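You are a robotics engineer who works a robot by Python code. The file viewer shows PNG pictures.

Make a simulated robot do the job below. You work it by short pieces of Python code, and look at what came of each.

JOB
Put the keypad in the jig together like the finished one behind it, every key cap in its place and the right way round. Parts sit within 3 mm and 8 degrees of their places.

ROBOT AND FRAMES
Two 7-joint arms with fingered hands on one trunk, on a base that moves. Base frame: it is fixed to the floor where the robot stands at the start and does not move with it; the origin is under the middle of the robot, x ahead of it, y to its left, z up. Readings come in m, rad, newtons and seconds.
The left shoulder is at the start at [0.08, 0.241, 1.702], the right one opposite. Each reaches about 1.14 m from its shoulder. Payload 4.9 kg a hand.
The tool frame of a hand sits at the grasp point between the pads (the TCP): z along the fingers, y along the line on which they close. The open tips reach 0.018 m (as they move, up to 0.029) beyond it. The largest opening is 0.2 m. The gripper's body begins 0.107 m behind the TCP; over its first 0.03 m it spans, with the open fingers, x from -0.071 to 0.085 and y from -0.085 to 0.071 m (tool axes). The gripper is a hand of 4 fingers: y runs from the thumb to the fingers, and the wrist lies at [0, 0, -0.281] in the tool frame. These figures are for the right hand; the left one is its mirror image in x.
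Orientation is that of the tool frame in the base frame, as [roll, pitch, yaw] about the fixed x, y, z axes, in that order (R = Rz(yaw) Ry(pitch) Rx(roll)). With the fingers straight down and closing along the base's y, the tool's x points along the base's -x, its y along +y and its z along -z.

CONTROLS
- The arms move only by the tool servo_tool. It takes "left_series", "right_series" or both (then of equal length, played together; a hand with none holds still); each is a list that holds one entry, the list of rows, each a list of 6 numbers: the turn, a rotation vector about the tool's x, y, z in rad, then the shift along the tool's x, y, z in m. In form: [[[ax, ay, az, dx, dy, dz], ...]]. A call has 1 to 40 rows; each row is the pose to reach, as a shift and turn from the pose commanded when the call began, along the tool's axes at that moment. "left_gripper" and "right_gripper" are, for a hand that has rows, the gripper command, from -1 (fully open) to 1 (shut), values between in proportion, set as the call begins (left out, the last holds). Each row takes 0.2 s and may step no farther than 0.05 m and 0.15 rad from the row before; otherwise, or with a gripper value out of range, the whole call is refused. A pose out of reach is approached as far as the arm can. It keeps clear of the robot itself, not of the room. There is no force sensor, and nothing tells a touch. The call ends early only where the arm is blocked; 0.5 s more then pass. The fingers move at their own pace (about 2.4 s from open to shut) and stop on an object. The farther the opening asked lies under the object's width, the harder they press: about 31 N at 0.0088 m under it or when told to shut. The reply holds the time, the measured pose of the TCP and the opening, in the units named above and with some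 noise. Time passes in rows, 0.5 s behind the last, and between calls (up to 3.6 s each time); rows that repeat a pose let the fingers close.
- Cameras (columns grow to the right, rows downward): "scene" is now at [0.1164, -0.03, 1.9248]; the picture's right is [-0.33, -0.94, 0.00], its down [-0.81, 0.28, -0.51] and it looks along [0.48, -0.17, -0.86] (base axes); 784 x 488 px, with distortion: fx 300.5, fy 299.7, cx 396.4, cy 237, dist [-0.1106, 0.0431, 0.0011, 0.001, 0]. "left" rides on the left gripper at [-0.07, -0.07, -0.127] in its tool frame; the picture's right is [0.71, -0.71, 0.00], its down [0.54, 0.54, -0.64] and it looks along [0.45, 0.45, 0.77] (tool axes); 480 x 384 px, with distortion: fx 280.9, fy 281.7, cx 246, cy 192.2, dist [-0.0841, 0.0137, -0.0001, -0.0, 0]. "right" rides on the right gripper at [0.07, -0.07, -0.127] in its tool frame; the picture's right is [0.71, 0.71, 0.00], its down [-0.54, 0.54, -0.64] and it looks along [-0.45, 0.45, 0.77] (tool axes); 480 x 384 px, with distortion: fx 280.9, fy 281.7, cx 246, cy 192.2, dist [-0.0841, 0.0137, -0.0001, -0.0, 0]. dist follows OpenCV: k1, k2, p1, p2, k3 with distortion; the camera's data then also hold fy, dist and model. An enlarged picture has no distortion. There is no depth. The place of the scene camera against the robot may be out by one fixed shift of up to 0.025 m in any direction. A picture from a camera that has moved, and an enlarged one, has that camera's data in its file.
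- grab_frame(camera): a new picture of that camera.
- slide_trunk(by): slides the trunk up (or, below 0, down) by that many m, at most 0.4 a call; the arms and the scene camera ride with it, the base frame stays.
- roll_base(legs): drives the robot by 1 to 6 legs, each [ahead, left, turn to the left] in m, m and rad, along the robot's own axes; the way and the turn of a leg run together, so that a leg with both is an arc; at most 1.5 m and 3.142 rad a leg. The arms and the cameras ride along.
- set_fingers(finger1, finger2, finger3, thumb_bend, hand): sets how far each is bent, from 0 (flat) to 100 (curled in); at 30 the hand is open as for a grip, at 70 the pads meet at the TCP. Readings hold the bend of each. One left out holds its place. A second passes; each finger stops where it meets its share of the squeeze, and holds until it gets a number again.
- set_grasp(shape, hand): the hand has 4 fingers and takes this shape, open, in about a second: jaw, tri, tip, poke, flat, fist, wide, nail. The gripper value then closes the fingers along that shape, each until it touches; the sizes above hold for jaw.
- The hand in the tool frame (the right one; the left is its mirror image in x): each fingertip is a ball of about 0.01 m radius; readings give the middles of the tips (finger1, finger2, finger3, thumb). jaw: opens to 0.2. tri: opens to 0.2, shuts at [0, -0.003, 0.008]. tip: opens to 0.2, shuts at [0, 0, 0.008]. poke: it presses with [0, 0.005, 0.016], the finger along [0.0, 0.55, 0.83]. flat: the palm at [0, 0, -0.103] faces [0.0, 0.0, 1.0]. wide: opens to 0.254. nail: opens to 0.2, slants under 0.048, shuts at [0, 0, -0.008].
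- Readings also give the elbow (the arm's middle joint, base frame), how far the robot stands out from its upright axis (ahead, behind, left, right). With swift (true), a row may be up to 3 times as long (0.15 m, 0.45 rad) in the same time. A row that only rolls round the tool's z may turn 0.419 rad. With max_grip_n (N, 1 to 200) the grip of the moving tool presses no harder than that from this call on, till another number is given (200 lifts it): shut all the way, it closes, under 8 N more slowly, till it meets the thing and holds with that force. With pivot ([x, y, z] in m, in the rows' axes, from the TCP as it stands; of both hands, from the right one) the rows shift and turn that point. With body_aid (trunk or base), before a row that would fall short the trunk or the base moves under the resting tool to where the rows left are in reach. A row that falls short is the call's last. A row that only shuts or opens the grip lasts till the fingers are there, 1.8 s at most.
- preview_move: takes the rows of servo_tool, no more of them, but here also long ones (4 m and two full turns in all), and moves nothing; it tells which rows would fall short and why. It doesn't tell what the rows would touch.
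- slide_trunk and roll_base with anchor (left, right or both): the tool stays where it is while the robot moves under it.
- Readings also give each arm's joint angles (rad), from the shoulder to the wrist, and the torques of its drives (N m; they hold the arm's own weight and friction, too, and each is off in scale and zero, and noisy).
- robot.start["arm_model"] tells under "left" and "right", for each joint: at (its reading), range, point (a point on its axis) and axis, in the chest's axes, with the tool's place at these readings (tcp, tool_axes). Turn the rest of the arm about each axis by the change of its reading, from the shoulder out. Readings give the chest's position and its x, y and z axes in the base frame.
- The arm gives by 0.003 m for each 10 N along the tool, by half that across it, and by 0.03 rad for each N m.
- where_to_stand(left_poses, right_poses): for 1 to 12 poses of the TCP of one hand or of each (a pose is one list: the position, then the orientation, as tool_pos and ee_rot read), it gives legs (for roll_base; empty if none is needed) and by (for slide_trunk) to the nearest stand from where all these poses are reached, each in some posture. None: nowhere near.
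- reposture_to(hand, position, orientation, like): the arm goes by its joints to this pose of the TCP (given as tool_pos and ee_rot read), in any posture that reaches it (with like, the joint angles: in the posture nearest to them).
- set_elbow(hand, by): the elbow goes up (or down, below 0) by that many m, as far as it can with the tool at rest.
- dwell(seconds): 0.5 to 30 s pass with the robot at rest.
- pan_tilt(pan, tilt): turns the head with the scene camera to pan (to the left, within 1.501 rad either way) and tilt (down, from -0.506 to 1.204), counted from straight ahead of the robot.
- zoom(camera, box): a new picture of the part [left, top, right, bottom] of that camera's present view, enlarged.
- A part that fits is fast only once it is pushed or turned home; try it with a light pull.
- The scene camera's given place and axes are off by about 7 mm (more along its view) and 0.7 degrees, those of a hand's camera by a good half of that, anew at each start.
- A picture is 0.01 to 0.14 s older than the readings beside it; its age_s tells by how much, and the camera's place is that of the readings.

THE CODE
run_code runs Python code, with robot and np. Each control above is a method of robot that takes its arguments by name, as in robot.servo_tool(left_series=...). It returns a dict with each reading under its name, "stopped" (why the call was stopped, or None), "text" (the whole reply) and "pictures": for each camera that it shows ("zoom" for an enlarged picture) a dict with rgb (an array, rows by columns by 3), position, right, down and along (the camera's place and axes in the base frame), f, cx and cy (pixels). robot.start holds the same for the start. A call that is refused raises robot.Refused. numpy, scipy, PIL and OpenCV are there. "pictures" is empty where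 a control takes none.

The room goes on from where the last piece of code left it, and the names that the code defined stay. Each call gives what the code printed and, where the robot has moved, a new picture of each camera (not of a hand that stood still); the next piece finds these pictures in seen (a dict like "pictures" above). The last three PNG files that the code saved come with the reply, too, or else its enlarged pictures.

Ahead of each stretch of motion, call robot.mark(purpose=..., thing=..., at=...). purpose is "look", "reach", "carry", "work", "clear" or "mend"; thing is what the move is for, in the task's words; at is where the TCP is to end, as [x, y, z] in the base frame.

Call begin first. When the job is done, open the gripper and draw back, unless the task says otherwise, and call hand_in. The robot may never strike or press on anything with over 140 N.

Request:
begin()

```text
The code runs in /workdir/runs/start0.
time: 0.0
left_tool_pos: [0.6813, 0.0434, 1.1766]
left_ee_rot: [3.141, 0.0, 3.141]
left_gripper_width: 0.2
left_shape: jaw
left_bend: [30.0, 30.0, 30.0, 30.0]
left_fingertips: [[-0.1097, -0.0003, 0.0078], [-0.0003, 0.1098, 0.0081], [0.1104, 0.0002, 0.0071], [-0.0003, -0.1095, 0.0075]]
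left_joint angles: [-0.365, 0.463, 0.063, 1.55, -0.031, -2.011, 1.866]
left_joint torques: [0.37, 29.78, -0.68, 16.66, 0.09, -0.02, -0.06]
left_elbow: [0.3045, 0.1577, 1.3215]
right_tool_pos: [0.4723, -0.4063, 1.1138]
right_ee_rot: [-3.14, 0.005, 3.141]
right_gripper_width: 0.1997
right_shape: jaw
right_bend: [30.0, 30.0, 30.0, 30.0]
right_fingertips: [[0.1092, -0.0006, 0.0074], [0.0003, 0.1084, 0.008], [-0.1088, 0.0002, 0.0079], [-0.0001, -0.1103, 0.0076]]
right_joint angles: [0.241, -0.024, 0.161, 2.044, 0.005, -2.011, -1.969]
right_joint torques: [0.06, 13.62, 0.74, 12.48, 0.01, 0.02, 0.05]
right_elbow: [0.1066, -0.2538, 1.254]
trunk travel left (down, up): [-0.72, 0.12]
robot x, y, heading: [-0.0004, 0.0023, 0.003]
stands out: [0.801, 0.3, 0.34, 0.528]
chest position: [0.0057, -0.0029, 1.7023]
chest axes: [[1.0, 0.0, -0.0035], [0.0, 1.0, 0.0011], [0.0035, -0.0011, 1.0]]
head pan, tilt: [-0.337, 1.033]
at 0 s; pictures: scene, right, left
```

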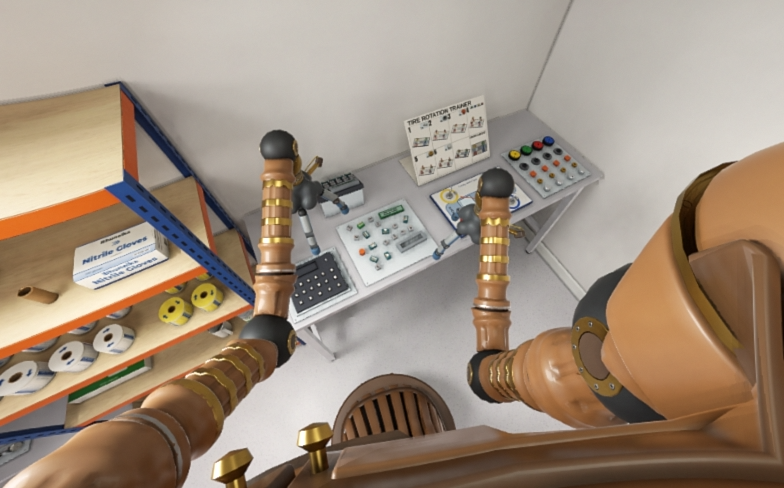

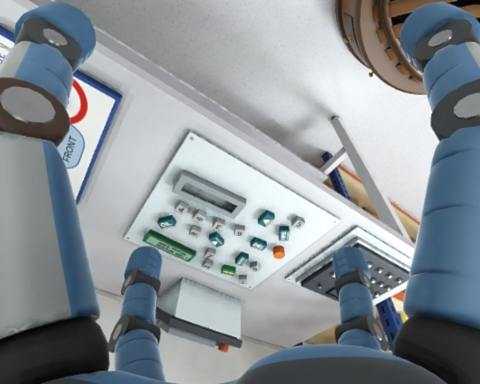

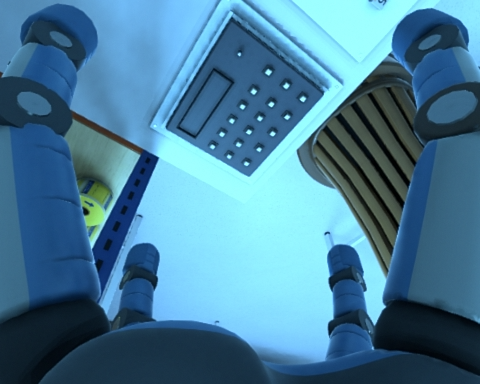

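```python
from PIL import Image
import cv2, json
print(robot.start.keys())
for k,v in robot.start['pictures'].items():
    print(k,{a:b for a,b in v.items() if a!='rgb'})
print(robot.start['arm_model'])
def save(p,name):
    Image.fromarray(p['rgb']).save(name)
z1=robot.zoom(camera='scene',box=[320,180,450,300])['pictures']['zoom']
z2=robot.zoom(camera='scene',box=[260,150,390,250])['pictures']['zoom']
z3=robot.zoom(camera='scene',box=[260,230,390,330])['pictures']['zoom']
print({a:b for a,b in z1.items() if a!='rgb'}, z1['rgb'].shape)
```

```text
dict_keys(['stopped', 'text', 'time', 'left_tool_pos', 'left_ee_rot', 'left_gripper_width', 'left_shape', 'left_bend', 'left_fingertips', 'left_joint angles', 'left_joint torques', 'left_elbow', 'right_tool_pos', 'right_ee_rot', 'right_gripper_width', 'right_shape', 'right_bend', 'right_fingertips', 'right_joint angles', 'right_joint torques', 'right_elbow', 'trunk travel left (down, up)', 'robot x, y, heading', 'stands out', 'chest position', 'chest axes', 'head pan, tilt', 'pictures', 'arm_model'])
scene {'position': array([ 0.1164, -0.03  ,  1.9248]), 'right': array([-3.308e-01, -9.437e-01,  1.000e-04]), 'down': array([-0.8126,  0.2848, -0.5085]), 'along': array([ 0.4798, -0.1683, -0.8611]), 'f': 300.5, 'cx': 396.4, 'cy': 237.0, 'fy': 299.7, 'dist': array([-0.1106,  0.0431,  0.0011,  0.001 ,  0.    ]), 'model': 'radial', 'age_s': 0.102}
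right {'position': array([ 0.4033, -0.4772,  1.24  ]), 'right': array([-0.7054,  0.7088, -0.005 ]), 'down': array([0.5399, 0.5419, 0.644 ]), 'along': array([ 0.4591,  0.4516, -0.765 ]), 'f': 280.9, 'cx': 246.0, 'cy': 192.2, 'fy': 281.7, 'dist': array([-0.0841,  0.0137, -0.0001, -0.    ,  0.    ]), 'model': 'radial', 'age_s': 0.113}
left {'position': array([ 0.7505, -0.0265,  1.3031]), 'right': array([-7.075e-01, -7.067e-01, -2.000e-04]), 'down': array([-0.5406,  0.541 ,  0.6443]), 'along': array([-0.4552,  0.4559, -0.7648]), 'f': 280.9, 'cx': 246.0, 'cy': 192.2, 'fy': 281.7, 'dist': array([-0.0841,  0.0137, -0.0001, -0.    ,  0.    ]), 'model': 'radial', 'age_s': 0.127}
{'left': {'at': [-0.36408, 0.46286, 0.06248, 1.55003, -0.03159, -2.00992, 1.86558], 'range': [[-1.8675, 1.8675], [-1.15192, 2.16421], [-2.56563, 2.56563], [0.03491, 2.56563], [-2.86234, 2.86234], [-2.00713, 2.00713], [-3.00197, 3.00197]], 'point': [[0.0737, 0.2429, 0.1105], [0.0741, 0.2428, 0.0001], [0.1305, 0.2213, -0.1197], [0.2975, 0.1605, -0.3807], [0.4283, 0.1195, -0.3612], [0.6707, 0.0458, -0.2404], [0.6711, 0.0457, -0.3104]], 'axis': [[-0.0035, 0.0011, 1.0], [-0.3561, -0.9345, -0.0002], [-0.4204, 0.16, 0.8931], [-0.3032, -0.9525, 0.0279], [-0.8637, 0.2624, -0.4303], [-0.2903, -0.9569, -0.0007], [-0.0057, 0.0011, 1.0]], 'slides': [False, False, False, False, False, False, False], 'tcp': [0.6723, 0.0455, -0.5211], 'tool_axes': [[-1.0, -0.0001, -0.0057], [-0.0001, 1.0, -0.0011], [0.0057, -0.0011, -1.0]]}, 'right': {'at': [0.23998, -0.02478, 0.15987, 2.0443, 0.00524, -2.01132, -1.96838], 'range': [[-1.8675, 1.8675], [-1.15192, 2.16421], [-2.56563, 2.56563], [0.03491, 2.56563], [-2.86234, 2.86234], [-2.00713, 2.00713], [-3.00197, 3.00197]], 'point': [[0.0737, -0.239, 0.111], [0.0741, -0.2391, 0.0007], [0.0713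, -0.2385, -0.1335], [0.103, -0.2531, -0.4473], [0.2291, -0.3063, -0.4268], [0.4618, -0.4041, -0.304], [0.4626, -0.4044, -0.374]], 'axis': [[0.0035, -0.0011, -1.0], [-0.2377, -0.9713, 0.0002], [-0.0207, 0.0048, -0.9998], [-0.3893, -0.9211, 0.0036], [0.829, -0.3486, 0.4373], [-0.3871, -0.922, -0.0012], [0.0117, -0.0036, -0.9999]], 'slides': [False, False, False, False, False, False, False], 'tcp': [0.4651, -0.4052, -0.5847], 'tool_axes': [[-0.9999, -0.0001, -0.0117], [0.0, 1.0, -0.0036], [0.0117, -0.0036, -0.9999]]}}
{'position': array([ 0.1164, -0.03  ,  1.9248]), 'right': array([-3.308e-01, -9.437e-01,  1.000e-04]), 'down': array([-0.8126,  0.2848, -0.5085]), 'along': array([ 0.4798, -0.1683, -0.8611]), 'f': 1204.8, 'cx': 438.9, 'cy': 232.0, 'age_s': 0.102} (488, 784, 3)
at 0 s; pictures: 002_zoom.png, 003_zoom.png, 004_zoom.png
```

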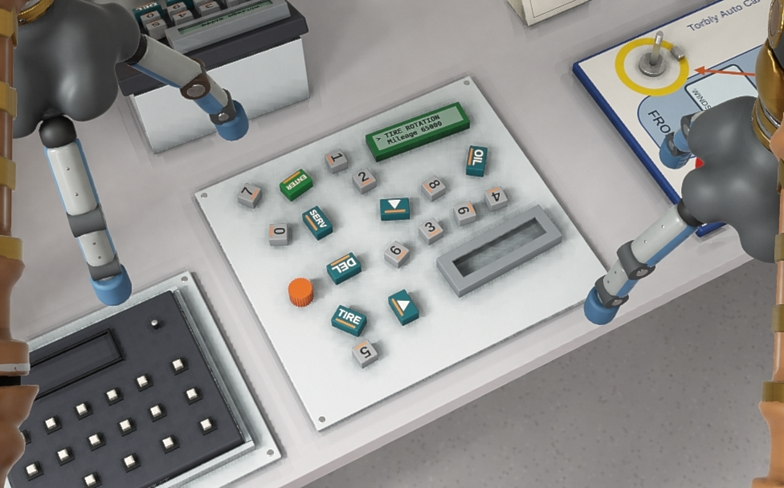

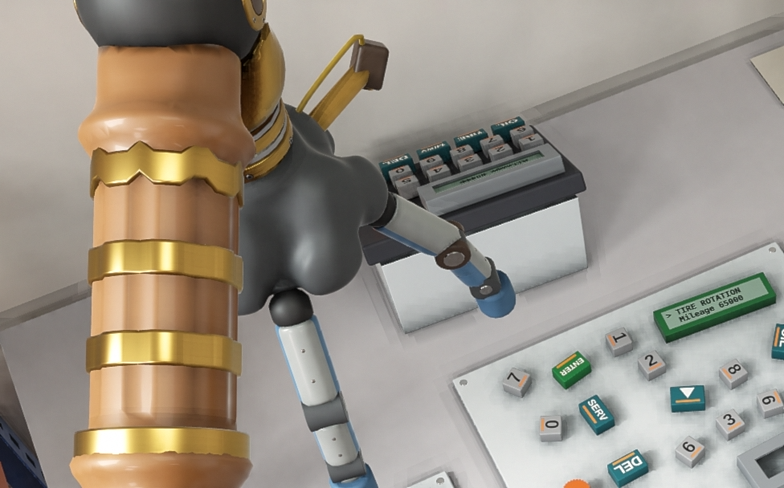

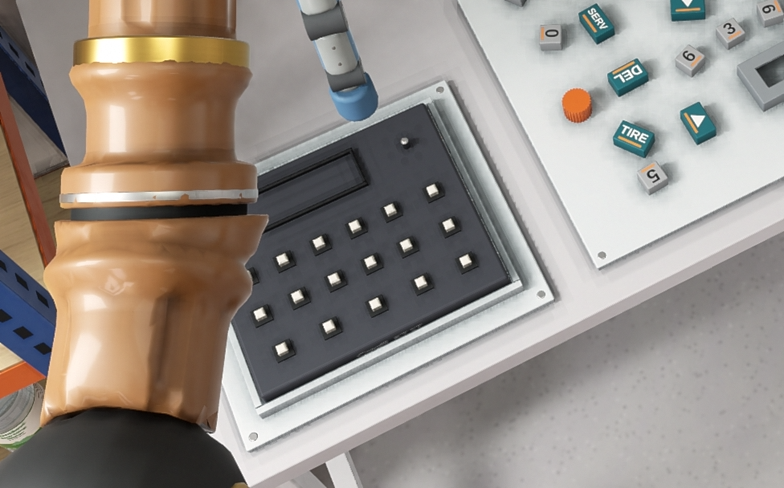

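```python
z4=robot.zoom(camera='scene',box=[312,165,372,205])['pictures']['zoom']
z5=robot.zoom(camera='left',box=[140,0,360,190])['pictures']['zoom']
z6=robot.zoom(camera='right',box=[120,130,340,360])['pictures']['zoom']
for z in (z4,z5,z6): print({a:b for a,b in z.items() if a!='rgb'}, z['rgb'].shape)
```

```text
{'position': array([ 0.1164, -0.03  ,  1.9248]), 'right': array([-3.308e-01, -9.437e-01,  1.000e-04]), 'down': array([-0.8126,  0.2848, -0.5085]), 'along': array([ 0.4798, -0.1683, -0.8611]), 'f': 3554.3, 'cx': 1044.3, 'cy': 868.4, 'age_s': 0.102} (488, 784, 3)
{'position': array([ 0.7505, -0.0265,  1.3031]), 'right': array([-7.075e-01, -7.067e-01, -2.000e-04]), 'down': array([-0.5406,  0.541 ,  0.6443]), 'along': array([-0.4552,  0.4559, -0.7648]), 'f': 539.5, 'cx': 231.6, 'cy': 388.1, 'age_s': 0.127} (384, 480, 3)
{'position': array([ 0.4033, -0.4772,  1.24  ]), 'right': array([-0.7054,  0.7088, -0.005 ]), 'down': array([0.5399, 0.5419, 0.644 ]), 'along': array([ 0.4591,  0.4516, -0.765 ]), 'f': 451.6, 'cx': 267.4, 'cy': 101.7, 'age_s': 0.113} (384, 480, 3)
at 0 s; pictures: 005_zoom.png, 006_zoom.png, 007_zoom.png
```

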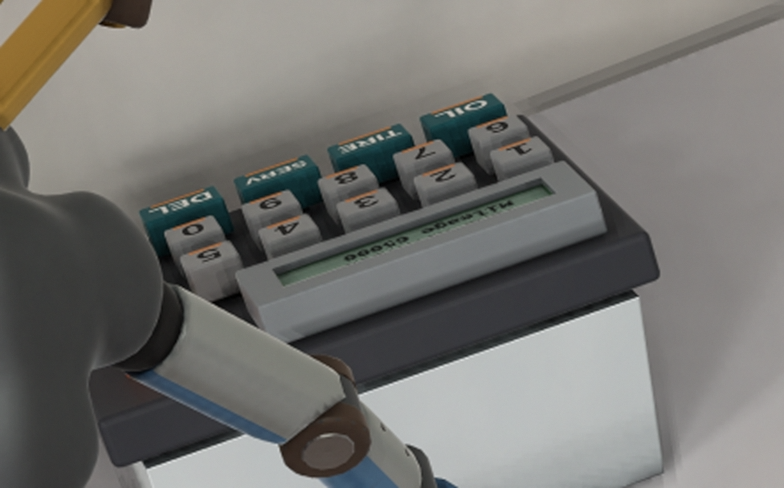

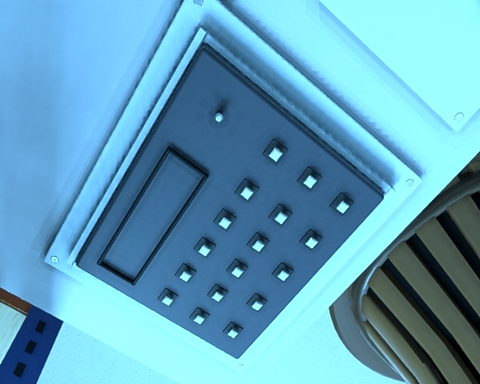

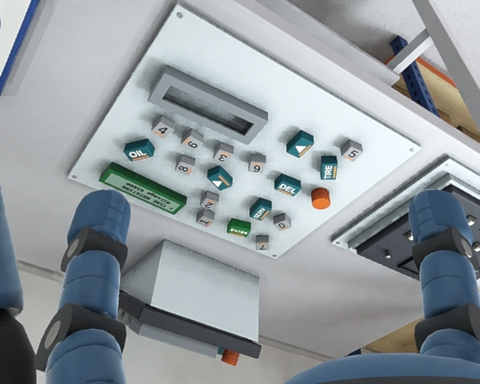

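```python
def ray(p,u,v):
    f=p['f']; fy=p.get('fy',f)
    if 'dist' in p and p['dist'] is not None:
        K=np.array([[f,0,p['cx']],[0,fy,p['cy']],[0,0,1.]])
        xy=cv2.undistortPointsIter(np.array([[[u,v]]],float),K,np.array(p['dist'],float),None,None,(3,50,1e-9))[0,0]
    else:
        xy=np.array([(u-p['cx'])/f,(v-p['cy'])/fy])
    d=np.array(p['along'])+xy[0]*np.array(p['right'])+xy[1]*np.array(p['down'])
    return np.array(p['position'],float),d/np.linalg.norm(d)
def onz(p,u,v,z):
    o,d=ray(p,u,v); return o+d*(z-o[2])/d[2]
def tri(*obs):
    A=np.zeros((3,3));b=np.zeros(3);rs=[]
    for p,u,v in obs:
        o,d=ray(p,u,v);M=np.eye(3)-np.outer(d,d);A+=M;b+=M@o;rs.append((o,M))
    x=np.linalg.solve(A,b)
    return x,[float(np.linalg.norm(M@(x-o))) for o,M in rs]
def proj(p,X):
    X=np.atleast_2d(X)-p['position']
    x=X@p['right']/(X@p['along']);y=X@p['down']/(X@p['along'])
    if 'dist' in p:
        k1,k2,p1,p2,k3=p['dist'];r2=x*x+y*y;s=1+k1*r2+k2*r2*r2+k3*r2**3
        x,y=x*s+2*p1*x*y+p2*(r2+2*x*x),y*s+p1*(r2+2*y*y)+2*p2*x*y
    return np.stack([p['cx']+p['f']*x,p['cy']+p.get('fy',p['f'])*y],1)
np.set_printoptions(precision=4,suppress=True,linewidth=160)
print('tray holes')
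print(tri((z1,321,419),(z6,412,149)))
print(tri((z1,204,195),(z6,274,253)))
print(tri((z1,467,83),(z6,76,176)))
print(tri((z1,321,419),(z5,459,117)))
print(tri((z6,412,149),(z5,459,117)))
print('jig holes')
print(tri((z3,441,89),(z5,198,2)))
print(tri((z3,541,294),(z5,410,182)))
print(tri((z3,253,436),(z5,241,365)))
print('stems')
for a,b in [((432,189),(275,153)),((449,224),(310,180)),((465,259),(342,205)),((282,348),(233,331)),((404,141),(219,117))]:
    print(tri((z3,*a),(z5,*b)))
```

```text
tray holes
(array([ 0.5621, -0.0664,  0.8482]), [0.0033112539006814727, 0.003311253900681758])
(array([ 0.844 , -0.0224,  0.8508]), [0.0039274186779202054, 0.003927418677920048])
(array([ 0.8877, -0.3356,  0.858 ]), [0.005897746985249363, 0.005897746985249518])
(array([ 0.5541, -0.0694,  0.8598]), [0.003445934934710015, 0.00344593493470999])
(array([ 0.5581, -0.0748,  0.8606]), [0.003809016861955765, 0.003809016861955869])
jig holes
(array([0.742 , 0.017 , 0.8608]), [0.0028507971957615515, 0.0028507971957615545])
(array([ 0.5382, -0.0159,  0.8584]), [0.0037334723364650085, 0.003733472336465012])
(array([0.5005, 0.2159, 0.8564]), [0.005011444958481654, 0.005011444958481763])
stems
(array([0.6405, 0.0425, 0.886 ]), [0.0038327164491293473, 0.0038327164491293204])
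(array([0.6068, 0.0368, 0.8858]), [0.0037421523173201145, 0.003742152317320135])
(array([0.574 , 0.0316, 0.8859]), [0.003954145068042177, 0.003954145068042222])
(array([0.5497, 0.1783, 0.8835]), [0.004654165803159838, 0.004654165803159856])
(array([0.6875, 0.0538, 0.8896]), [0.004085577864743631, 0.004085577864743755])
at 0 s; pictures: none, as the robot has not moved
```

```python
a1=robot.zoom(camera='left',box=[245,55,325,119])['pictures']['zoom']
a2=robot.zoom(camera='right',box=[235,200,315,264])['pictures']['zoom']
a3=robot.zoom(camera='scene',box=[345,200,475,281])['pictures']['zoom']
for z in (a1,a2,a3): print({a:b for a,b in z.items() if a!='rgb'}, z['rgb'].shape)
```

```text
{'position': array([ 0.7505, -0.0265,  1.3031]), 'right': array([-0.7075, -0.7067, -0.0002]), 'down': array([-0.5406,  0.541 ,  0.6443]), 'along': array([-0.4552,  0.4559, -0.7648]), 'f': 1607.7, 'cx': 10.6, 'cy': 803.9, 'age_s': 0.127} (384, 480, 3)
{'position': array([ 0.4033, -0.4772,  1.24  ]), 'right': array([-0.7054,  0.7088, -0.005 ]), 'down': array([0.5399, 0.5419, 0.644 ]), 'along': array([ 0.4591,  0.4516, -0.765 ]), 'f': 1668.9, 'cx': 65.5, 'cy': -46.1, 'age_s': 0.113} (384, 480, 3)
{'position': array([ 0.1164, -0.03  ,  1.9248]), 'right': array([-0.3308, -0.9437,  0.0001]), 'down': array([-0.8126,  0.2848, -0.5085]), 'along': array([ 0.4798, -0.1683, -0.8611]), 'f': 1790.8, 'cx': 309.8, 'cy': 223.0, 'age_s': 0.102} (488, 784, 3)
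at 0 s; pictures: 008_zoom.png, 009_zoom.png, 010_zoom.png
```

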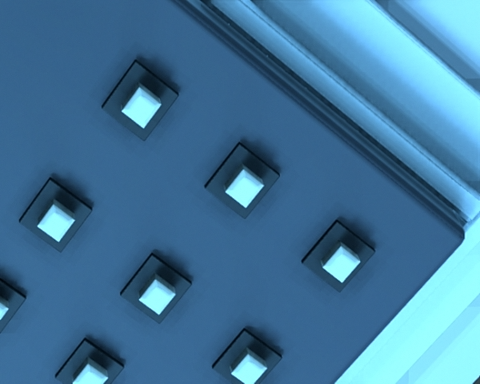

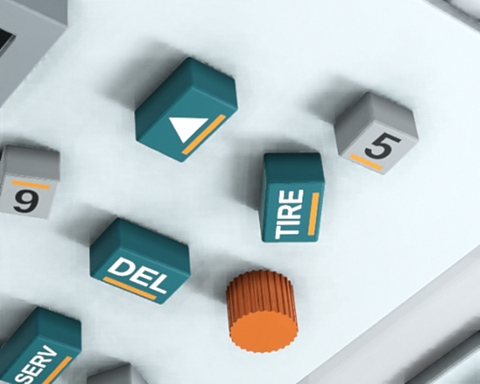

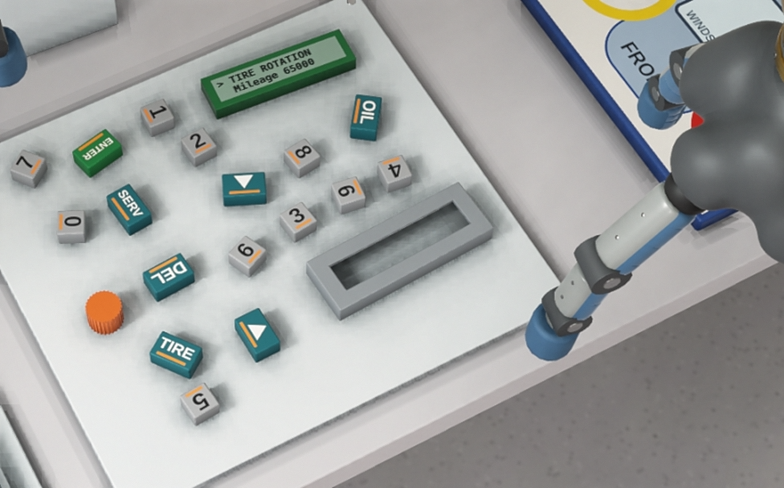

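```python
zt=0.857
# TIRE cap in a2: top corners, bottom corners
for nm,pts in [('TIRE top',[(266,181),(323,181),(317,241),(261,242)]),('5 top',[(367,119),(408,145),(381,175),(341,151)]),('DEL top',[(116,246),(183,275),(163,304),(97,276)])]:
    P=np.array([onz(a2,u,v,zt+0.014) for u,v in pts]); print(nm,np.linalg.norm(P-np.roll(P,1,0),axis=1),P.mean(0))
for nm,pts in [('TIRE bot',[(262,153),(323,151)]),('5 bot',[(334,122),(368,91),(416,118)]),('DEL bot',[(90,252),(117,217),(190,248)])]:
    P=np.array([onz(a2,u,v,zt) for u,v in pts]); print(nm,np.linalg.norm(P-np.roll(P,1,0),axis=1),P)
for h in (0.010,0.012,0.014,0.016):
    print(h,onz(a2,116,246,zt+h),onz(a2,367,119,zt+h))
# stems
for nm,pts,z in [('stem',[(141,86),(161,106),(142,126),(122,106)],0.886),('plinth',[(137,63),(178,97),(143,141),(103,106)],0.879)]:
    P=np.array([onz(a1,u,v,z) for u,v in pts]); print(nm,np.linalg.norm(P-np.roll(P,1,0),axis=1),P.mean(0))
S=[(275,153),(310,180),(342,205),(246,191),(280,216),(311,241),(224,220),(258,244),(283,273),(204,247),(237,270),(257,303),(186,274),(217,294),(233,331),(168,298),(199,317)]
for s in S: print(s,onz(z5,*s,0.886))
```

```text
TIRE top [0.0304 0.0186 0.0299 0.0189] [ 0.6509 -0.1275  0.871 ]
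5 top [0.0161 0.0186 0.0157 0.0181] [ 0.6122 -0.1325  0.871 ]
DEL top [0.0171 0.0279 0.0171 0.0278] [ 0.7093 -0.139   0.871 ]
TIRE bot [0.0202 0.0202] [[ 0.6482 -0.1437  0.857 ]
 [ 0.6332 -0.1302  0.857 ]]
5 bot [0.0266 0.0171 0.0211] [[ 0.6219 -0.1383  0.857 ]
 [ 0.6051 -0.1417  0.857 ]
 [ 0.6017 -0.1209  0.857 ]]
DEL bot [0.0353 0.0208 0.0307] [[ 0.7245 -0.148   0.857 ]
 [ 0.7048 -0.1546  0.857 ]
 [ 0.698  -0.1247  0.857 ]]
0.01 [ 0.7076 -0.1525  0.867 ] [ 0.6078 -0.1408  0.867 ]
0.012 [ 0.706  -0.1543  0.869 ] [ 0.6068 -0.1426  0.869 ]
0.014 [ 0.7043 -0.156   0.871 ] [ 0.6057 -0.1444  0.871 ]
0.016 [ 0.7027 -0.1578  0.873 ] [ 0.6046 -0.1462  0.873 ]
stem [0.0065 0.007  0.0066 0.0071] [0.6394 0.0388 0.886 ]
plinth [0.013  0.0134 0.0135 0.0136] [0.6385 0.0395 0.879 ]
(275, 153) [0.6402 0.0386 0.886 ]
(310, 180) [0.6066 0.033  0.886 ]
(342, 205) [0.5739 0.0276 0.886 ]
(246, 191) [0.6352 0.0733 0.886 ]
(280, 216) [0.6017 0.068  0.886 ]
(311, 241) [0.5678 0.0641 0.886 ]
(224, 220) [0.6309 0.1019 0.886 ]
(258, 244) [0.5967 0.0967 0.886 ]
(283, 273) [0.5622 0.0998 0.886 ]
(204, 247) [0.6264 0.1302 0.886 ]
(237, 270) [0.5921 0.1256 0.886 ]
(257, 303) [0.5564 0.1359 0.886 ]
(186, 274) [0.6204 0.1592 0.886 ]
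(217, 294) [0.588  0.1545 0.886 ]
(233, 331) [0.5503 0.1722 0.886 ]
(168, 298) [0.6159 0.1881 0.886 ]
(199, 317) [0.583  0.1833 0.886 ]
at 0 s; pictures: none, as the robot has not moved
```

```python
P0=robot.start['pictures']
b1=robot.zoom(camera='scene',box=[90,60,330,380])['pictures']['zoom']
b2=robot.zoom(camera='left',box=[40,80,260,300])['pictures']['zoom']
print('table corners', onz(P0['scene'],296,331,0.85), onz(P0['scene'],604,180,0.85), onz(P0['scene'],243,218,0.85),onz(P0['scene'],527,110,0.85))
print('table corner L', onz(P0['left'],245,202,0.85))
print('model', tri((z4,657,275),(z6,119,291)), tri((z4,662,472),(z6,166,239)), tri((z2,404,331),(z6,259,275)))
for z in (0,0.5,0.8,1.0,1.2,1.4,1.5):
    print(z,onz(P0['scene'],122,185,z),onz(P0['scene'],255,310,z),onz(P0['scene'],118,84,z))
```

```text
table corners [0.4653 0.2278 0.85  ] [ 0.6867 -1.3176  0.85  ] [1.0345 0.3717 0.85  ] [ 1.2783 -1.2438  0.85  ]
table corner L [0.4627 0.2648 0.85  ]
model (array([ 0.9766, -0.1861,  0.9186]), [0.014609131642880394, 0.014609131642880357]) (array([ 0.9309, -0.1642,  0.8511]), [0.005076549434060714, 0.005076549434060526]) (array([0.9192, 0.0163, 0.8441]), [0.0024512839287742657, 0.0024512839287743303])
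0 [2.5232 1.744  0.    ] [0.9665 0.6728 0.    ] [4.2997 2.027  0.    ]
0.5 [1.898  1.2832 0.5   ] [0.7457 0.4902 0.5   ] [3.213  1.4927 0.5   ]
0.8 [1.5229 1.0067 0.8   ] [0.6132 0.3807 0.8   ] [2.561  1.1721 0.8   ]
1.0 [1.2728 0.8224 1.    ] [0.5248 0.3077 1.    ] [2.1263 0.9583 1.    ]
1.2 [1.0227 0.638  1.2   ] [0.4365 0.2346 1.2   ] [1.6917 0.7446 1.2   ]
1.4 [0.7726 0.4537 1.4   ] [0.3482 0.1616 1.4   ] [1.257  0.5308 1.4   ]
1.5 [0.6476 0.3615 1.5   ] [0.304  0.1251 1.5   ] [1.0396 0.424  1.5   ]
at 0 s; pictures: 011_zoom.png, 012_zoom.png
```

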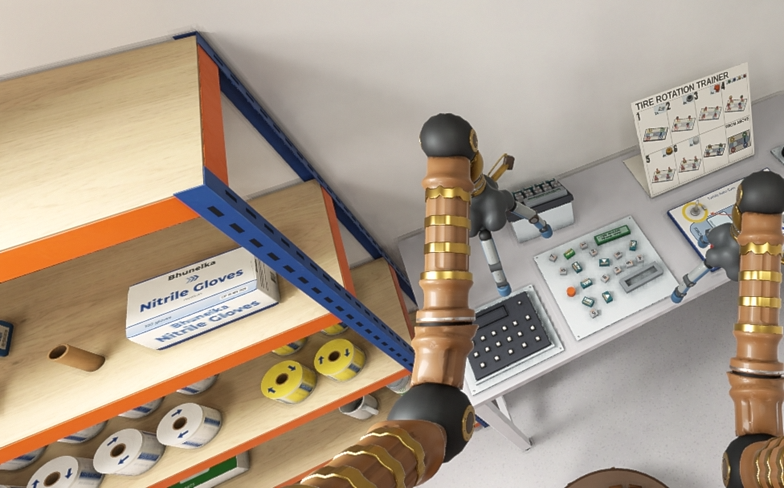

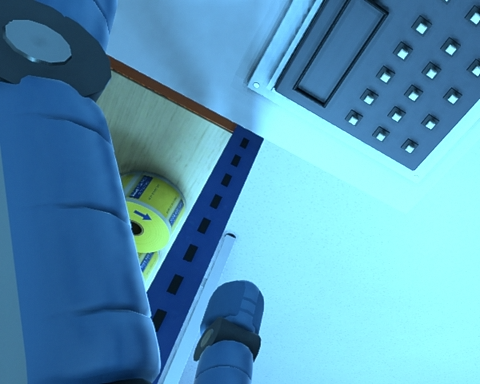

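```python
def xy_int(a,b):
    (o1,d1),(o2,d2)=a,b
    t=np.linalg.solve(np.array([d1[:2],-d2[:2]]).T,(o2-o1)[:2]); return o1[:2]+t[0]*d1[:2]
print('post', xy_int(ray(b1,207,168),ray(b2,262,139)), xy_int(ray(b1,207,168),ray(b2,235,126)), xy_int(ray(b1,178,193),ray(b2,262,139)))
from scipy.spatial.transform import Rotation as Rot
def Rdown(psi):  # tool y along base direction psi (angle from +x), z down
    y=np.array([np.cos(psi),np.sin(psi),0]);z=np.array([0,0,-1.]);return np.stack([np.cross(y,z),y,z],1)
def rpy(R): return Rot.from_matrix(R).as_euler('xyz')
def Rm(e): return Rot.from_euler('xyz',e).as_matrix()
caps0={'7':(28,166),'ENTER':(97,149),'1':(157,113),'2':(199,143),'0':(71,223),'SERV':(128,205),'DN':(244,184),'8':(302,154),'OIL':(367,113),'4':(395,170),'9':(349,191),'3':(298,217),'6':(247,252),'DEL':(168,274),'UP':(257,331),'TIRE':(176,351),'5':(200,401),'knob':(104,306),'disp':(279,68),'bezel':(401,246)}
for k,v in caps0.items(): print(k,onz(a3,*v,0.872))
poses=[list(p)+list(rpy(Rdown(0.16))) for p in [(0.82,-0.06,0.875),(0.83,-0.25,0.875),(0.61,-0.13,0.875),(0.55,0.18,0.89),(0.62,0.19,0.89),(0.68,0.15,0.89),(0.57,0.03,0.95)]]
print(robot.where_to_stand(right_poses=poses))
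```

```text
post [0.6528 0.3352] [0.685  0.3571] [0.6408 0.38  ]
7 [ 0.8113 -0.066   0.872 ]
ENTER [ 0.809  -0.1151  0.872 ]
1 [ 0.8242 -0.1636  0.872 ]
2 [ 0.7902 -0.184   0.872 ]
0 [ 0.7569 -0.0819  0.872 ]
SERV [ 0.7579 -0.1227  0.872 ]
DN [ 0.7476 -0.2032  0.872 ]
8 [ 0.7576 -0.2491  0.872 ]
OIL [ 0.775  -0.3039  0.872 ]
4 [ 0.7238 -0.3058  0.872 ]
9 [ 0.7183 -0.2698  0.872 ]
3 [ 0.7102 -0.2297  0.872 ]
6 [ 0.6956 -0.1882  0.872 ]
DEL [ 0.697  -0.1328  0.872 ]
UP [ 0.6365 -0.1756  0.872 ]
TIRE [ 0.6401 -0.1208  0.872 ]
5 [ 0.6006 -0.1248  0.872 ]
knob [ 0.6878 -0.0855  0.872 ]
disp [ 0.8326 -0.2577  0.872 ]
bezel [ 0.6655 -0.2881  0.872 ]
{'stopped': None, 'text': 'legs: [[0.0, 0.0, 0.524]]\nby: -0.3', 'legs': [[0.0, 0.0, 0.524]], 'by': -0.3, 'pictures': {}}
at 0 s; pictures: scene
```

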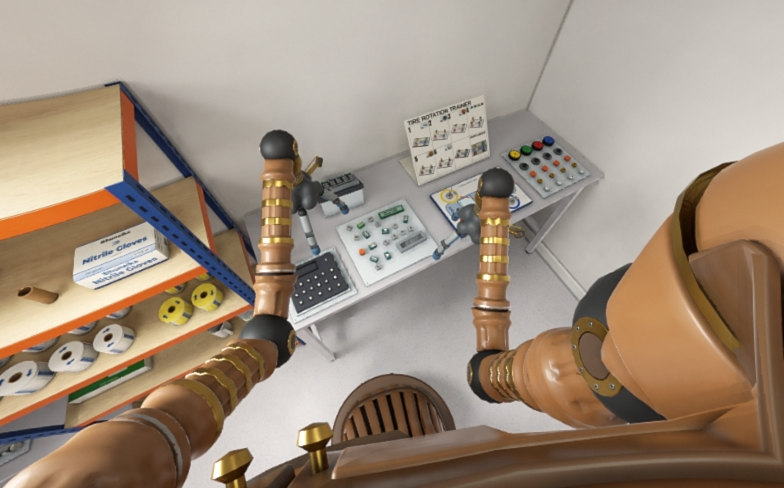

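```python
from scipy.optimize import least_squares
AM=robot.start['arm_model']
def fk(hand,q,chest_p,chest_R,full=False):
    m=AM[hand];R=np.eye(3);t=np.zeros(3);pts=[]
    for i in range(7):
        p=np.array(m['point'][i]);a=np.array(m['axis'][i]);a=a/np.linalg.norm(a)
        pts.append(chest_p+chest_R@(R@p+t))
        Ri=Rot.from_rotvec(a*(q[i]-m['at'][i])).as_matrix()
        t=R@(p-Ri@p)+t;R=R@Ri
    P=chest_p+chest_R@(R@np.array(m['tcp'])+t);RR=chest_R@R@np.array(m['tool_axes']).T
    return (P,RR,pts) if full else (P,RR)
def ik(hand,P,R,q0,cp,cR,w=0.002):
    rg=np.array(AM[hand]['range']);q0=np.clip(q0,rg[:,0]+1e-3,rg[:,1]-1e-3)
    def f(q):
        p,r=fk(hand,q,cp,cR);return np.r_[p-P,0.3*Rot.from_matrix(r@R.T).as_rotvec(),w*(q-q0)[:6]]
    s=least_squares(f,q0,bounds=(rg[:,0],rg[:,1]));return s.x,np.linalg.norm(s.fun[:6])
st=robot.start
cp0=np.array(st['chest position']);cR0=np.array(st['chest axes']).T
print(fk('right',st['right_joint angles'],cp0,cR0))
q0=np.array(st['right_joint angles']);q0[6]=0
tests=[(0.82,-0.06,0.875),(0.83,-0.26,0.875),(0.78,-0.31,0.875),(0.60,-0.125,0.875),(0.60,-0.125,0.96),(0.55,0.17,0.89),(0.62,0.19,0.89),(0.68,0.15,0.89),(0.57,0.03,0.96)]
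for (dx,dy,th,dz) in [(0,0,0,-0.25),(0.08,0,0,-0.17),(0.08,0.05,0.0,-0.15),(0.05,0,0.3,-0.15)]:
    Rz=Rot.from_euler('z',th).as_matrix();cp=cp0+[dx,dy,dz];cR=Rz@cR0
    print(dx,dy,th,dz)
    for p in tests:
        q,e=ik('right',np.array(p),Rdown(0.16),q0,cp,cR);print('  ',p,q.round(2),round(e,4),fk('right',q,cp,cR,True)[2][3].round(2))
print('base front',[onz(P0['scene'],392,374,z) for z in (0.1,0.2,0.3,0.4)], tri((P0['scene'],392,374),(P0['left'],312,150)))
```

```text
(array([ 0.4689, -0.4085,  1.1157]), array([[-0.9999,  0.0016,  0.0089],
       [ 0.0015,  1.    , -0.0029],
       [-0.0089, -0.0029, -0.9999]]))
0 0 0 -0.25
   (0.82, -0.06, 0.875) [-0.23  0.79 -0.02  0.85  0.02 -1.64  0.09] 0.0001 [ 0.42 -0.16  1.17]
   (0.83, -0.26, 0.875) [ 0.01  0.75  0.03  0.92 -0.02 -1.67 -0.19] 0.0001 [ 0.42 -0.25  1.15]
   (0.78, -0.31, 0.875) [ 0.07  0.61  0.04  1.17 -0.02 -1.78 -0.27] 0.0 [ 0.37 -0.27  1.11]
   (0.6, -0.125, 0.875) [-0.11  0.22 -0.13  1.77  0.03 -1.99  0.09] 0.0 [ 0.22 -0.22  1.03]
   (0.6, -0.125, 0.96) [ 0.7   0.62 -1.25  1.88  0.65 -2.01  0.64] 0.0001 [ 0.31 -0.39  1.1 ]
   (0.55, 0.17, 0.89) [-0.52  0.44 -0.28  1.5   0.13 -1.93  0.66] 0.0 [ 0.27 -0.12  1.07]
   (0.62, 0.19, 0.89) [-0.55  0.59 -0.2   1.25  0.12 -1.83  0.59] 0.0 [ 0.32 -0.09  1.1 ]
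   (0.68, 0.15, 0.89) [-0.5   0.66 -0.15  1.13  0.09 -1.78  0.47] 0.0 [ 0.35 -0.09  1.12]
   (0.57, 0.03, 0.96) [ 0.32  0.61 -1.14  1.8   0.61 -2.01  0.87] 0.0001 [ 0.35 -0.29  1.1 ]
0.08 0 0 -0.17
   (0.82, -0.06, 0.875) [-0.23  0.55 -0.07  1.07  0.04 -1.63  0.13] 0.0 [ 0.42 -0.18  1.17]
   (0.83, -0.26, 0.875) [ 0.02  0.51  0.02  1.14 -0.01 -1.65 -0.19] 0.0 [ 0.42 -0.25  1.16]
   (0.78, -0.31, 0.875) [ 0.08  0.39  0.04  1.33 -0.01 -1.72 -0.28] 0.0 [ 0.37 -0.26  1.14]
   (0.6, -0.125, 0.875) [-0.09  0.01 -0.17  1.83  0.   -1.84  0.1 ] 0.0 [ 0.21 -0.23  1.09]
   (0.6, -0.125, 0.96) [ 0.98  0.26 -1.42  1.98  0.29 -2.01  0.39] 0.0001 [ 0.26 -0.32  1.1 ]
   (0.55, 0.17, 0.89) [-0.52  0.28 -0.37  1.55  0.1  -1.81  0.74] 0.0 [ 0.29 -0.15  1.11]
   (0.62, 0.19, 0.89) [-0.56  0.42 -0.28  1.33  0.12 -1.74  0.68] 0.0 [ 0.34 -0.11  1.14]
   (0.68, 0.15, 0.89) [-0.5   0.47 -0.22  1.25  0.1  -1.71  0.56] 0.0 [ 0.36 -0.12  1.15]
   (0.57, 0.03, 0.96) [ 0.28  0.23 -0.99  1.89  0.22 -2.01  0.64] 0.0002 [ 0.29 -0.24  1.1 ]
0.08 0.05 0.0 -0.15
   (0.82, -0.06, 0.875) [-0.17  0.52 -0.05  1.07  0.03 -1.6   0.05] 0.0 [ 0.42 -0.15  1.19]
   (0.83, -0.26, 0.875) [ 0.08  0.53  0.04  1.07 -0.02 -1.6  -0.27] 0.0 [ 0.42 -0.21  1.19]
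   (0.78, -0.31, 0.875) [ 0.14  0.41  0.07  1.25 -0.03 -1.66 -0.37] 0.0 [ 0.37 -0.23  1.16]
   (0.6, -0.125, 0.875) [-0.03 -0.02 -0.12  1.81 -0.   -1.79 -0.01] 0.0 [ 0.19 -0.19  1.1 ]
   (0.6, -0.125, 0.96) [-0.04  0.03 -0.11  1.97  0.   -2.   -0.01] 0.0 [ 0.21 -0.19  1.11]
   (0.55, 0.17, 0.89) [-0.43  0.19 -0.37  1.61  0.07 -1.79  0.65] 0.0 [ 0.26 -0.13  1.12]
   (0.62, 0.19, 0.89) [-0.48  0.34 -0.29  1.41  0.1  -1.73  0.61] 0.0 [ 0.32 -0.1   1.14]
   (0.68, 0.15, 0.89) [-0.42  0.4  -0.23  1.32  0.09 -1.71  0.49] 0.0 [ 0.35 -0.1   1.16]
   (0.57, 0.03, 0.96) [-0.23  0.07 -0.28  1.92  0.02 -1.99  0.36] 0.0 [ 0.23 -0.16  1.11]
0.05 0 0.3 -0.15
   (0.82, -0.06, 0.875) [ 0.05  0.43  0.03  1.22 -0.01 -1.65  0.07] 0.0 [ 0.42 -0.15  1.16]
   (0.83, -0.26, 0.875) [ 0.29  0.42  0.14  1.24 -0.06 -1.66 -0.28] 0.0 [ 0.42 -0.21  1.16]
   (0.78, -0.31, 0.875) [ 0.33  0.32  0.19  1.4  -0.06 -1.71 -0.38] 0.0 [ 0.37 -0.22  1.14]
   (0.6, -0.125, 0.875) [ 0.09 -0.09  0.    1.89 -0.   -1.8   0.05] 0.0 [ 0.2  -0.21  1.1 ]
   (0.6, -0.125, 0.96) [ 0.09 -0.05  0.    2.05  0.   -2.01  0.05] 0.0 [ 0.22 -0.21  1.1 ]
   (0.55, 0.17, 0.89) [-0.28  0.15 -0.28  1.65  0.04 -1.8   0.7 ] 0.0 [ 0.28 -0.14  1.12]
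   (0.62, 0.19, 0.89) [-0.3   0.3  -0.21  1.46  0.06 -1.75  0.65] 0.0 [ 0.33 -0.11  1.14]
   (0.68, 0.15, 0.89) [-0.23  0.34 -0.15  1.39  0.05 -1.73  0.52] 0.0 [ 0.36 -0.11  1.14]
   (0.57, 0.03, 0.96) [-0.1   0.02 -0.17  1.98  0.   -2.    0.42] 0.0 [ 0.24 -0.18  1.11]
base front [array([ 0.2918, -0.065 ,  0.1   ]), array([ 0.2822, -0.0631,  0.2   ]), array([ 0.2726, -0.0611,  0.3   ]), array([ 0.2629, -0.0592,  0.4   ])] (array([0.2785, 0.0427, 0.6056]), [0.10418327496260635, 0.10418327496260633])
at 0 s; pictures: none, as the robot has not moved
```

```python
from scipy.spatial.transform import Slerp
last=dict(robot.start)
def upd(r):
    for k,v in r.items():
        if k not in('pictures',): last[k]=v
    return r
def pose(h,r=None):
    r=r or last
    return np.array(r[h+'_tool_pos'],float),Rm(r[h+'_ee_rot'])
def rows_for(p0,R0,P,Rs):
    return [list(map(float,np.r_[Rot.from_matrix(R0.T@R).as_rotvec(),R0.T@(p-p0)])) for p,R in zip(P,Rs)]
def ease(n):
    t=np.arange(1,n+1)/n
    return 0.5*t+0.5*(1-np.cos(np.pi*t))/2
def line(p0,R0,p1,R1,vs=0.046,ws=0.14,rv=None):
    if rv is None: rv=Rot.from_matrix(R0.T@R1).as_rotvec()
    n=max(1,int(np.ceil(1.29*max(np.linalg.norm(p1-p0)/vs,np.linalg.norm(rv)/ws))))
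    s=ease(n)
    return [p0+(p1-p0)*a for a in s],[R0@Rot.from_rotvec(rv*a).as_matrix() for a in s]
# left park
base_d=np.array([0.10,0.04,-0.12])
az=np.radians(-44)
def Rtilt(az,tilt,psi):
    ax=np.array([np.sin(az),-np.cos(az),0]) # tilts -z toward az
    return Rot.from_rotvec(ax*tilt).as_matrix()@Rdown(psi)
# left cam looks along tool (+x,+y): tool x is at psi+90deg -> view azimuth psi+45deg
RL=Rtilt(az,np.radians(25),az-np.pi/4)
PL=np.array([0.335,0.36,0.985])
cam=PL+RL@np.array([-0.07,-0.07,-0.127])
pl={'position':cam,'right':RL@np.array([.7071,-.7071,0]),'down':RL@np.array([.54,.54,-.644]),'along':RL@np.array([.455,.455,.765]),'f':281,'cx':246,'cy':192}
print(RL[:,2],cam,proj(pl,[[0.6,0.11,0.89],[0.55,0.18,0.89],[0.68,0.05,0.89],[0.57,0.03,0.89],[0.68,0.19,0.89]]))
p0,R0=pose('left')
p1=PL-base_d
q=np.array(st['left_joint angles'])
def path_left(sign):
    n=30;s=ease(n);P=[];Rs=[]
    psi0=np.pi/2;psi1=az-np.pi/4+(0 if sign<0 else 2*np.pi)
    for a in s:
        P.append(p0+(p1-p0)*a);Rs.append(Rtilt(az,np.radians(25)*a,psi0+(psi1-psi0)*a))
    return P,Rs
for sg in (-1,1):
    P,Rs=path_left(sg);qq=q.copy()
    for p,R in zip(P,Rs): qq,e=ik('left',p,R,qq,cp0,cR0)
    print(sg,qq,e,fk('left',qq,cp0,cR0,True)[2][3])
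    print(robot.preview_move(left_series=[rows_for(p0,R0,P,Rs)])['text'])
```

```text
[ 0.304  -0.2936 -0.9063] [0.2319 0.4596 1.0583] [[248.2483 224.11  ]
 [258.287  207.5608]
 [253.5386 238.3139]
 [208.9265 229.488 ]
 [307.8889 224.4394]]
-1 [-0.3319 -1.0232  0.5321  2.4106  0.7808 -1.1685 -1.6531] 1.0870158938428328e-06 [-0.2568  0.3781  1.4391]
every row is in reach
left fingertips at the last pose, as now bent (base frame): [[0.13, 0.311, 1.065], [0.232, 0.213, 1.131], [0.34, 0.325, 1.131], [0.238, 0.423, 1.065]]
1 [ 1.8675 -0.7857 -0.2554  2.4302  0.1306 -1.9592  3.002 ] 0.04174662418296486 [ 0.174  -0.0324  1.3579]
left hand would fall short: row 28, 29, 30 (row 28: joint 1, 7 at its end (1 is at the shoulder); short by 0.011 m and 0.07 rad; another posture of the arm reaches the last pose; with body_aid the robot looks for a place from which the rows are in reach)
left fingertips at the last pose, as now bent (base frame): [[0.13, 0.311, 1.065], [0.232, 0.213, 1.131], [0.34, 0.325, 1.131], [0.238, 0.423, 1.065]]
at 0 s; pictures: scene
```

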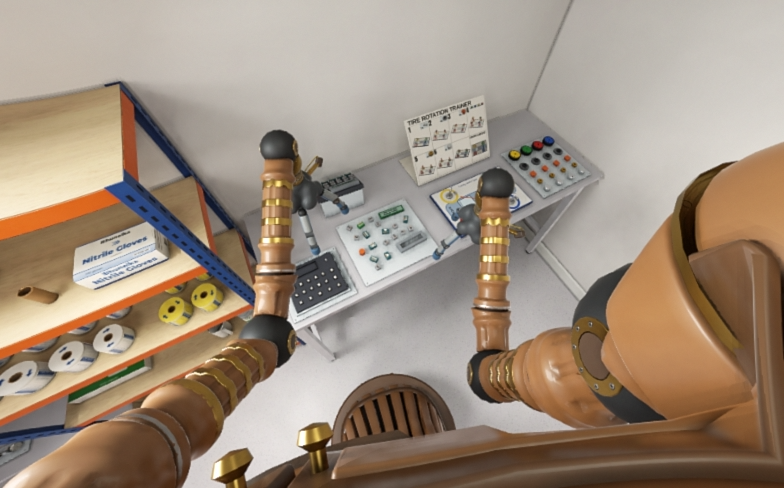

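```python
import os,pickle,time
os.makedirs('/workdir/keep',exist_ok=True)
def zoom(cam,box):
    r=robot.zoom(camera=cam,box=[float(b) for b in box]);return r['pictures']['zoom']
def mosaic(cam,box,nx,ny,F=None):
    l,t,r,b=box;w=(r-l)/nx;h=(b-t)/ny;T=[]
    for j in range(ny):
        for i in range(nx):
            T.append(zoom(cam,[l+i*w-1,t+j*h-1,l+(i+1)*w+1,t+(j+1)*h+1]))
    F=F or np.mean([z['f'] for z in T])
    xs=[];ys=[]
    for z in T:
        H,W=z['rgb'].shape[:2];xs+=[-z['cx']/z['f'],(W-1-z['cx'])/z['f']];ys+=[-z['cy']/z['f'],(H-1-z['cy'])/z['f']]
    cx=-min(xs)*F;cy=-min(ys)*F;W=int((max(xs)-min(xs))*F);H=int((max(ys)-min(ys))*F)
    out=np.zeros((H,W,3),np.uint8)
    for z in T:
        s=F/z['f'];M=np.array([[s,0,cx-s*z['cx']],[0,s,cy-s*z['cy']]])
        im=cv2.warpAffine(z['rgb'],M,(W,H),flags=cv2.INTER_LINEAR,borderMode=cv2.BORDER_REPLICATE)
        m=cv2.warpAffine(np.ones(z['rgb'].shape[:2],np.uint8),M,(W,H),flags=cv2.INTER_NEAREST)>0
        out[m]=im[m]
    o={k:np.mean([z[k] for z in T],0) for k in('position','right','down','along')}
    o.update(rgb=out,f=F,cx=cx,cy=cy);return o
t0=time.time()
mL0=mosaic('left',[150,0,340,190],3,3)
mR0=mosaic('right',[135,160,320,295],3,3)
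print(time.time()-t0,mL0['rgb'].shape,mR0['rgb'].shape,mL0['f'])
save(mL0,'mL0.png');save(mR0,'mR0.png')
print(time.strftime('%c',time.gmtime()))
```

```text
Traceback (most recent call last):
  File "code10", line 25, in <module>
    mL0=mosaic('left',[150,0,340,190],3,3)
  File "code10", line 10, in mosaic
    T.append(zoom(cam,[l+i*w-1,t+j*h-1,l+(i+1)*w+1,t+(j+1)*h+1]))
             ~~~~^^^^^^^^^^^^^^^^^^^^^^^^^^^^^^^^^^^^^^^^^^^^^^^
  File "code10", line 5, in zoom
    r=robot.zoom(camera=cam,box=[float(b) for b in box]);return r['pictures']['zoom']
Refused: -1.0 is not a number from 0 to 384
at 0 s; pictures: none, as the robot has not moved
```

```python
t0=time.time()
mL0=mosaic('left',[150,1,340,190],3,3)
mR0=mosaic('right',[135,160,320,295],3,3)
print(time.time()-t0,mL0['rgb'].shape,mR0['rgb'].shape,mL0['f'])
save(mL0,'mL0.png');save(mR0,'mR0.png')
```

```text
31.830204248428345 (1126, 1250, 3) (1065, 1415, 3) 1581.5000000000002
at 0 s; pictures: mL0.png, mR0.png
```

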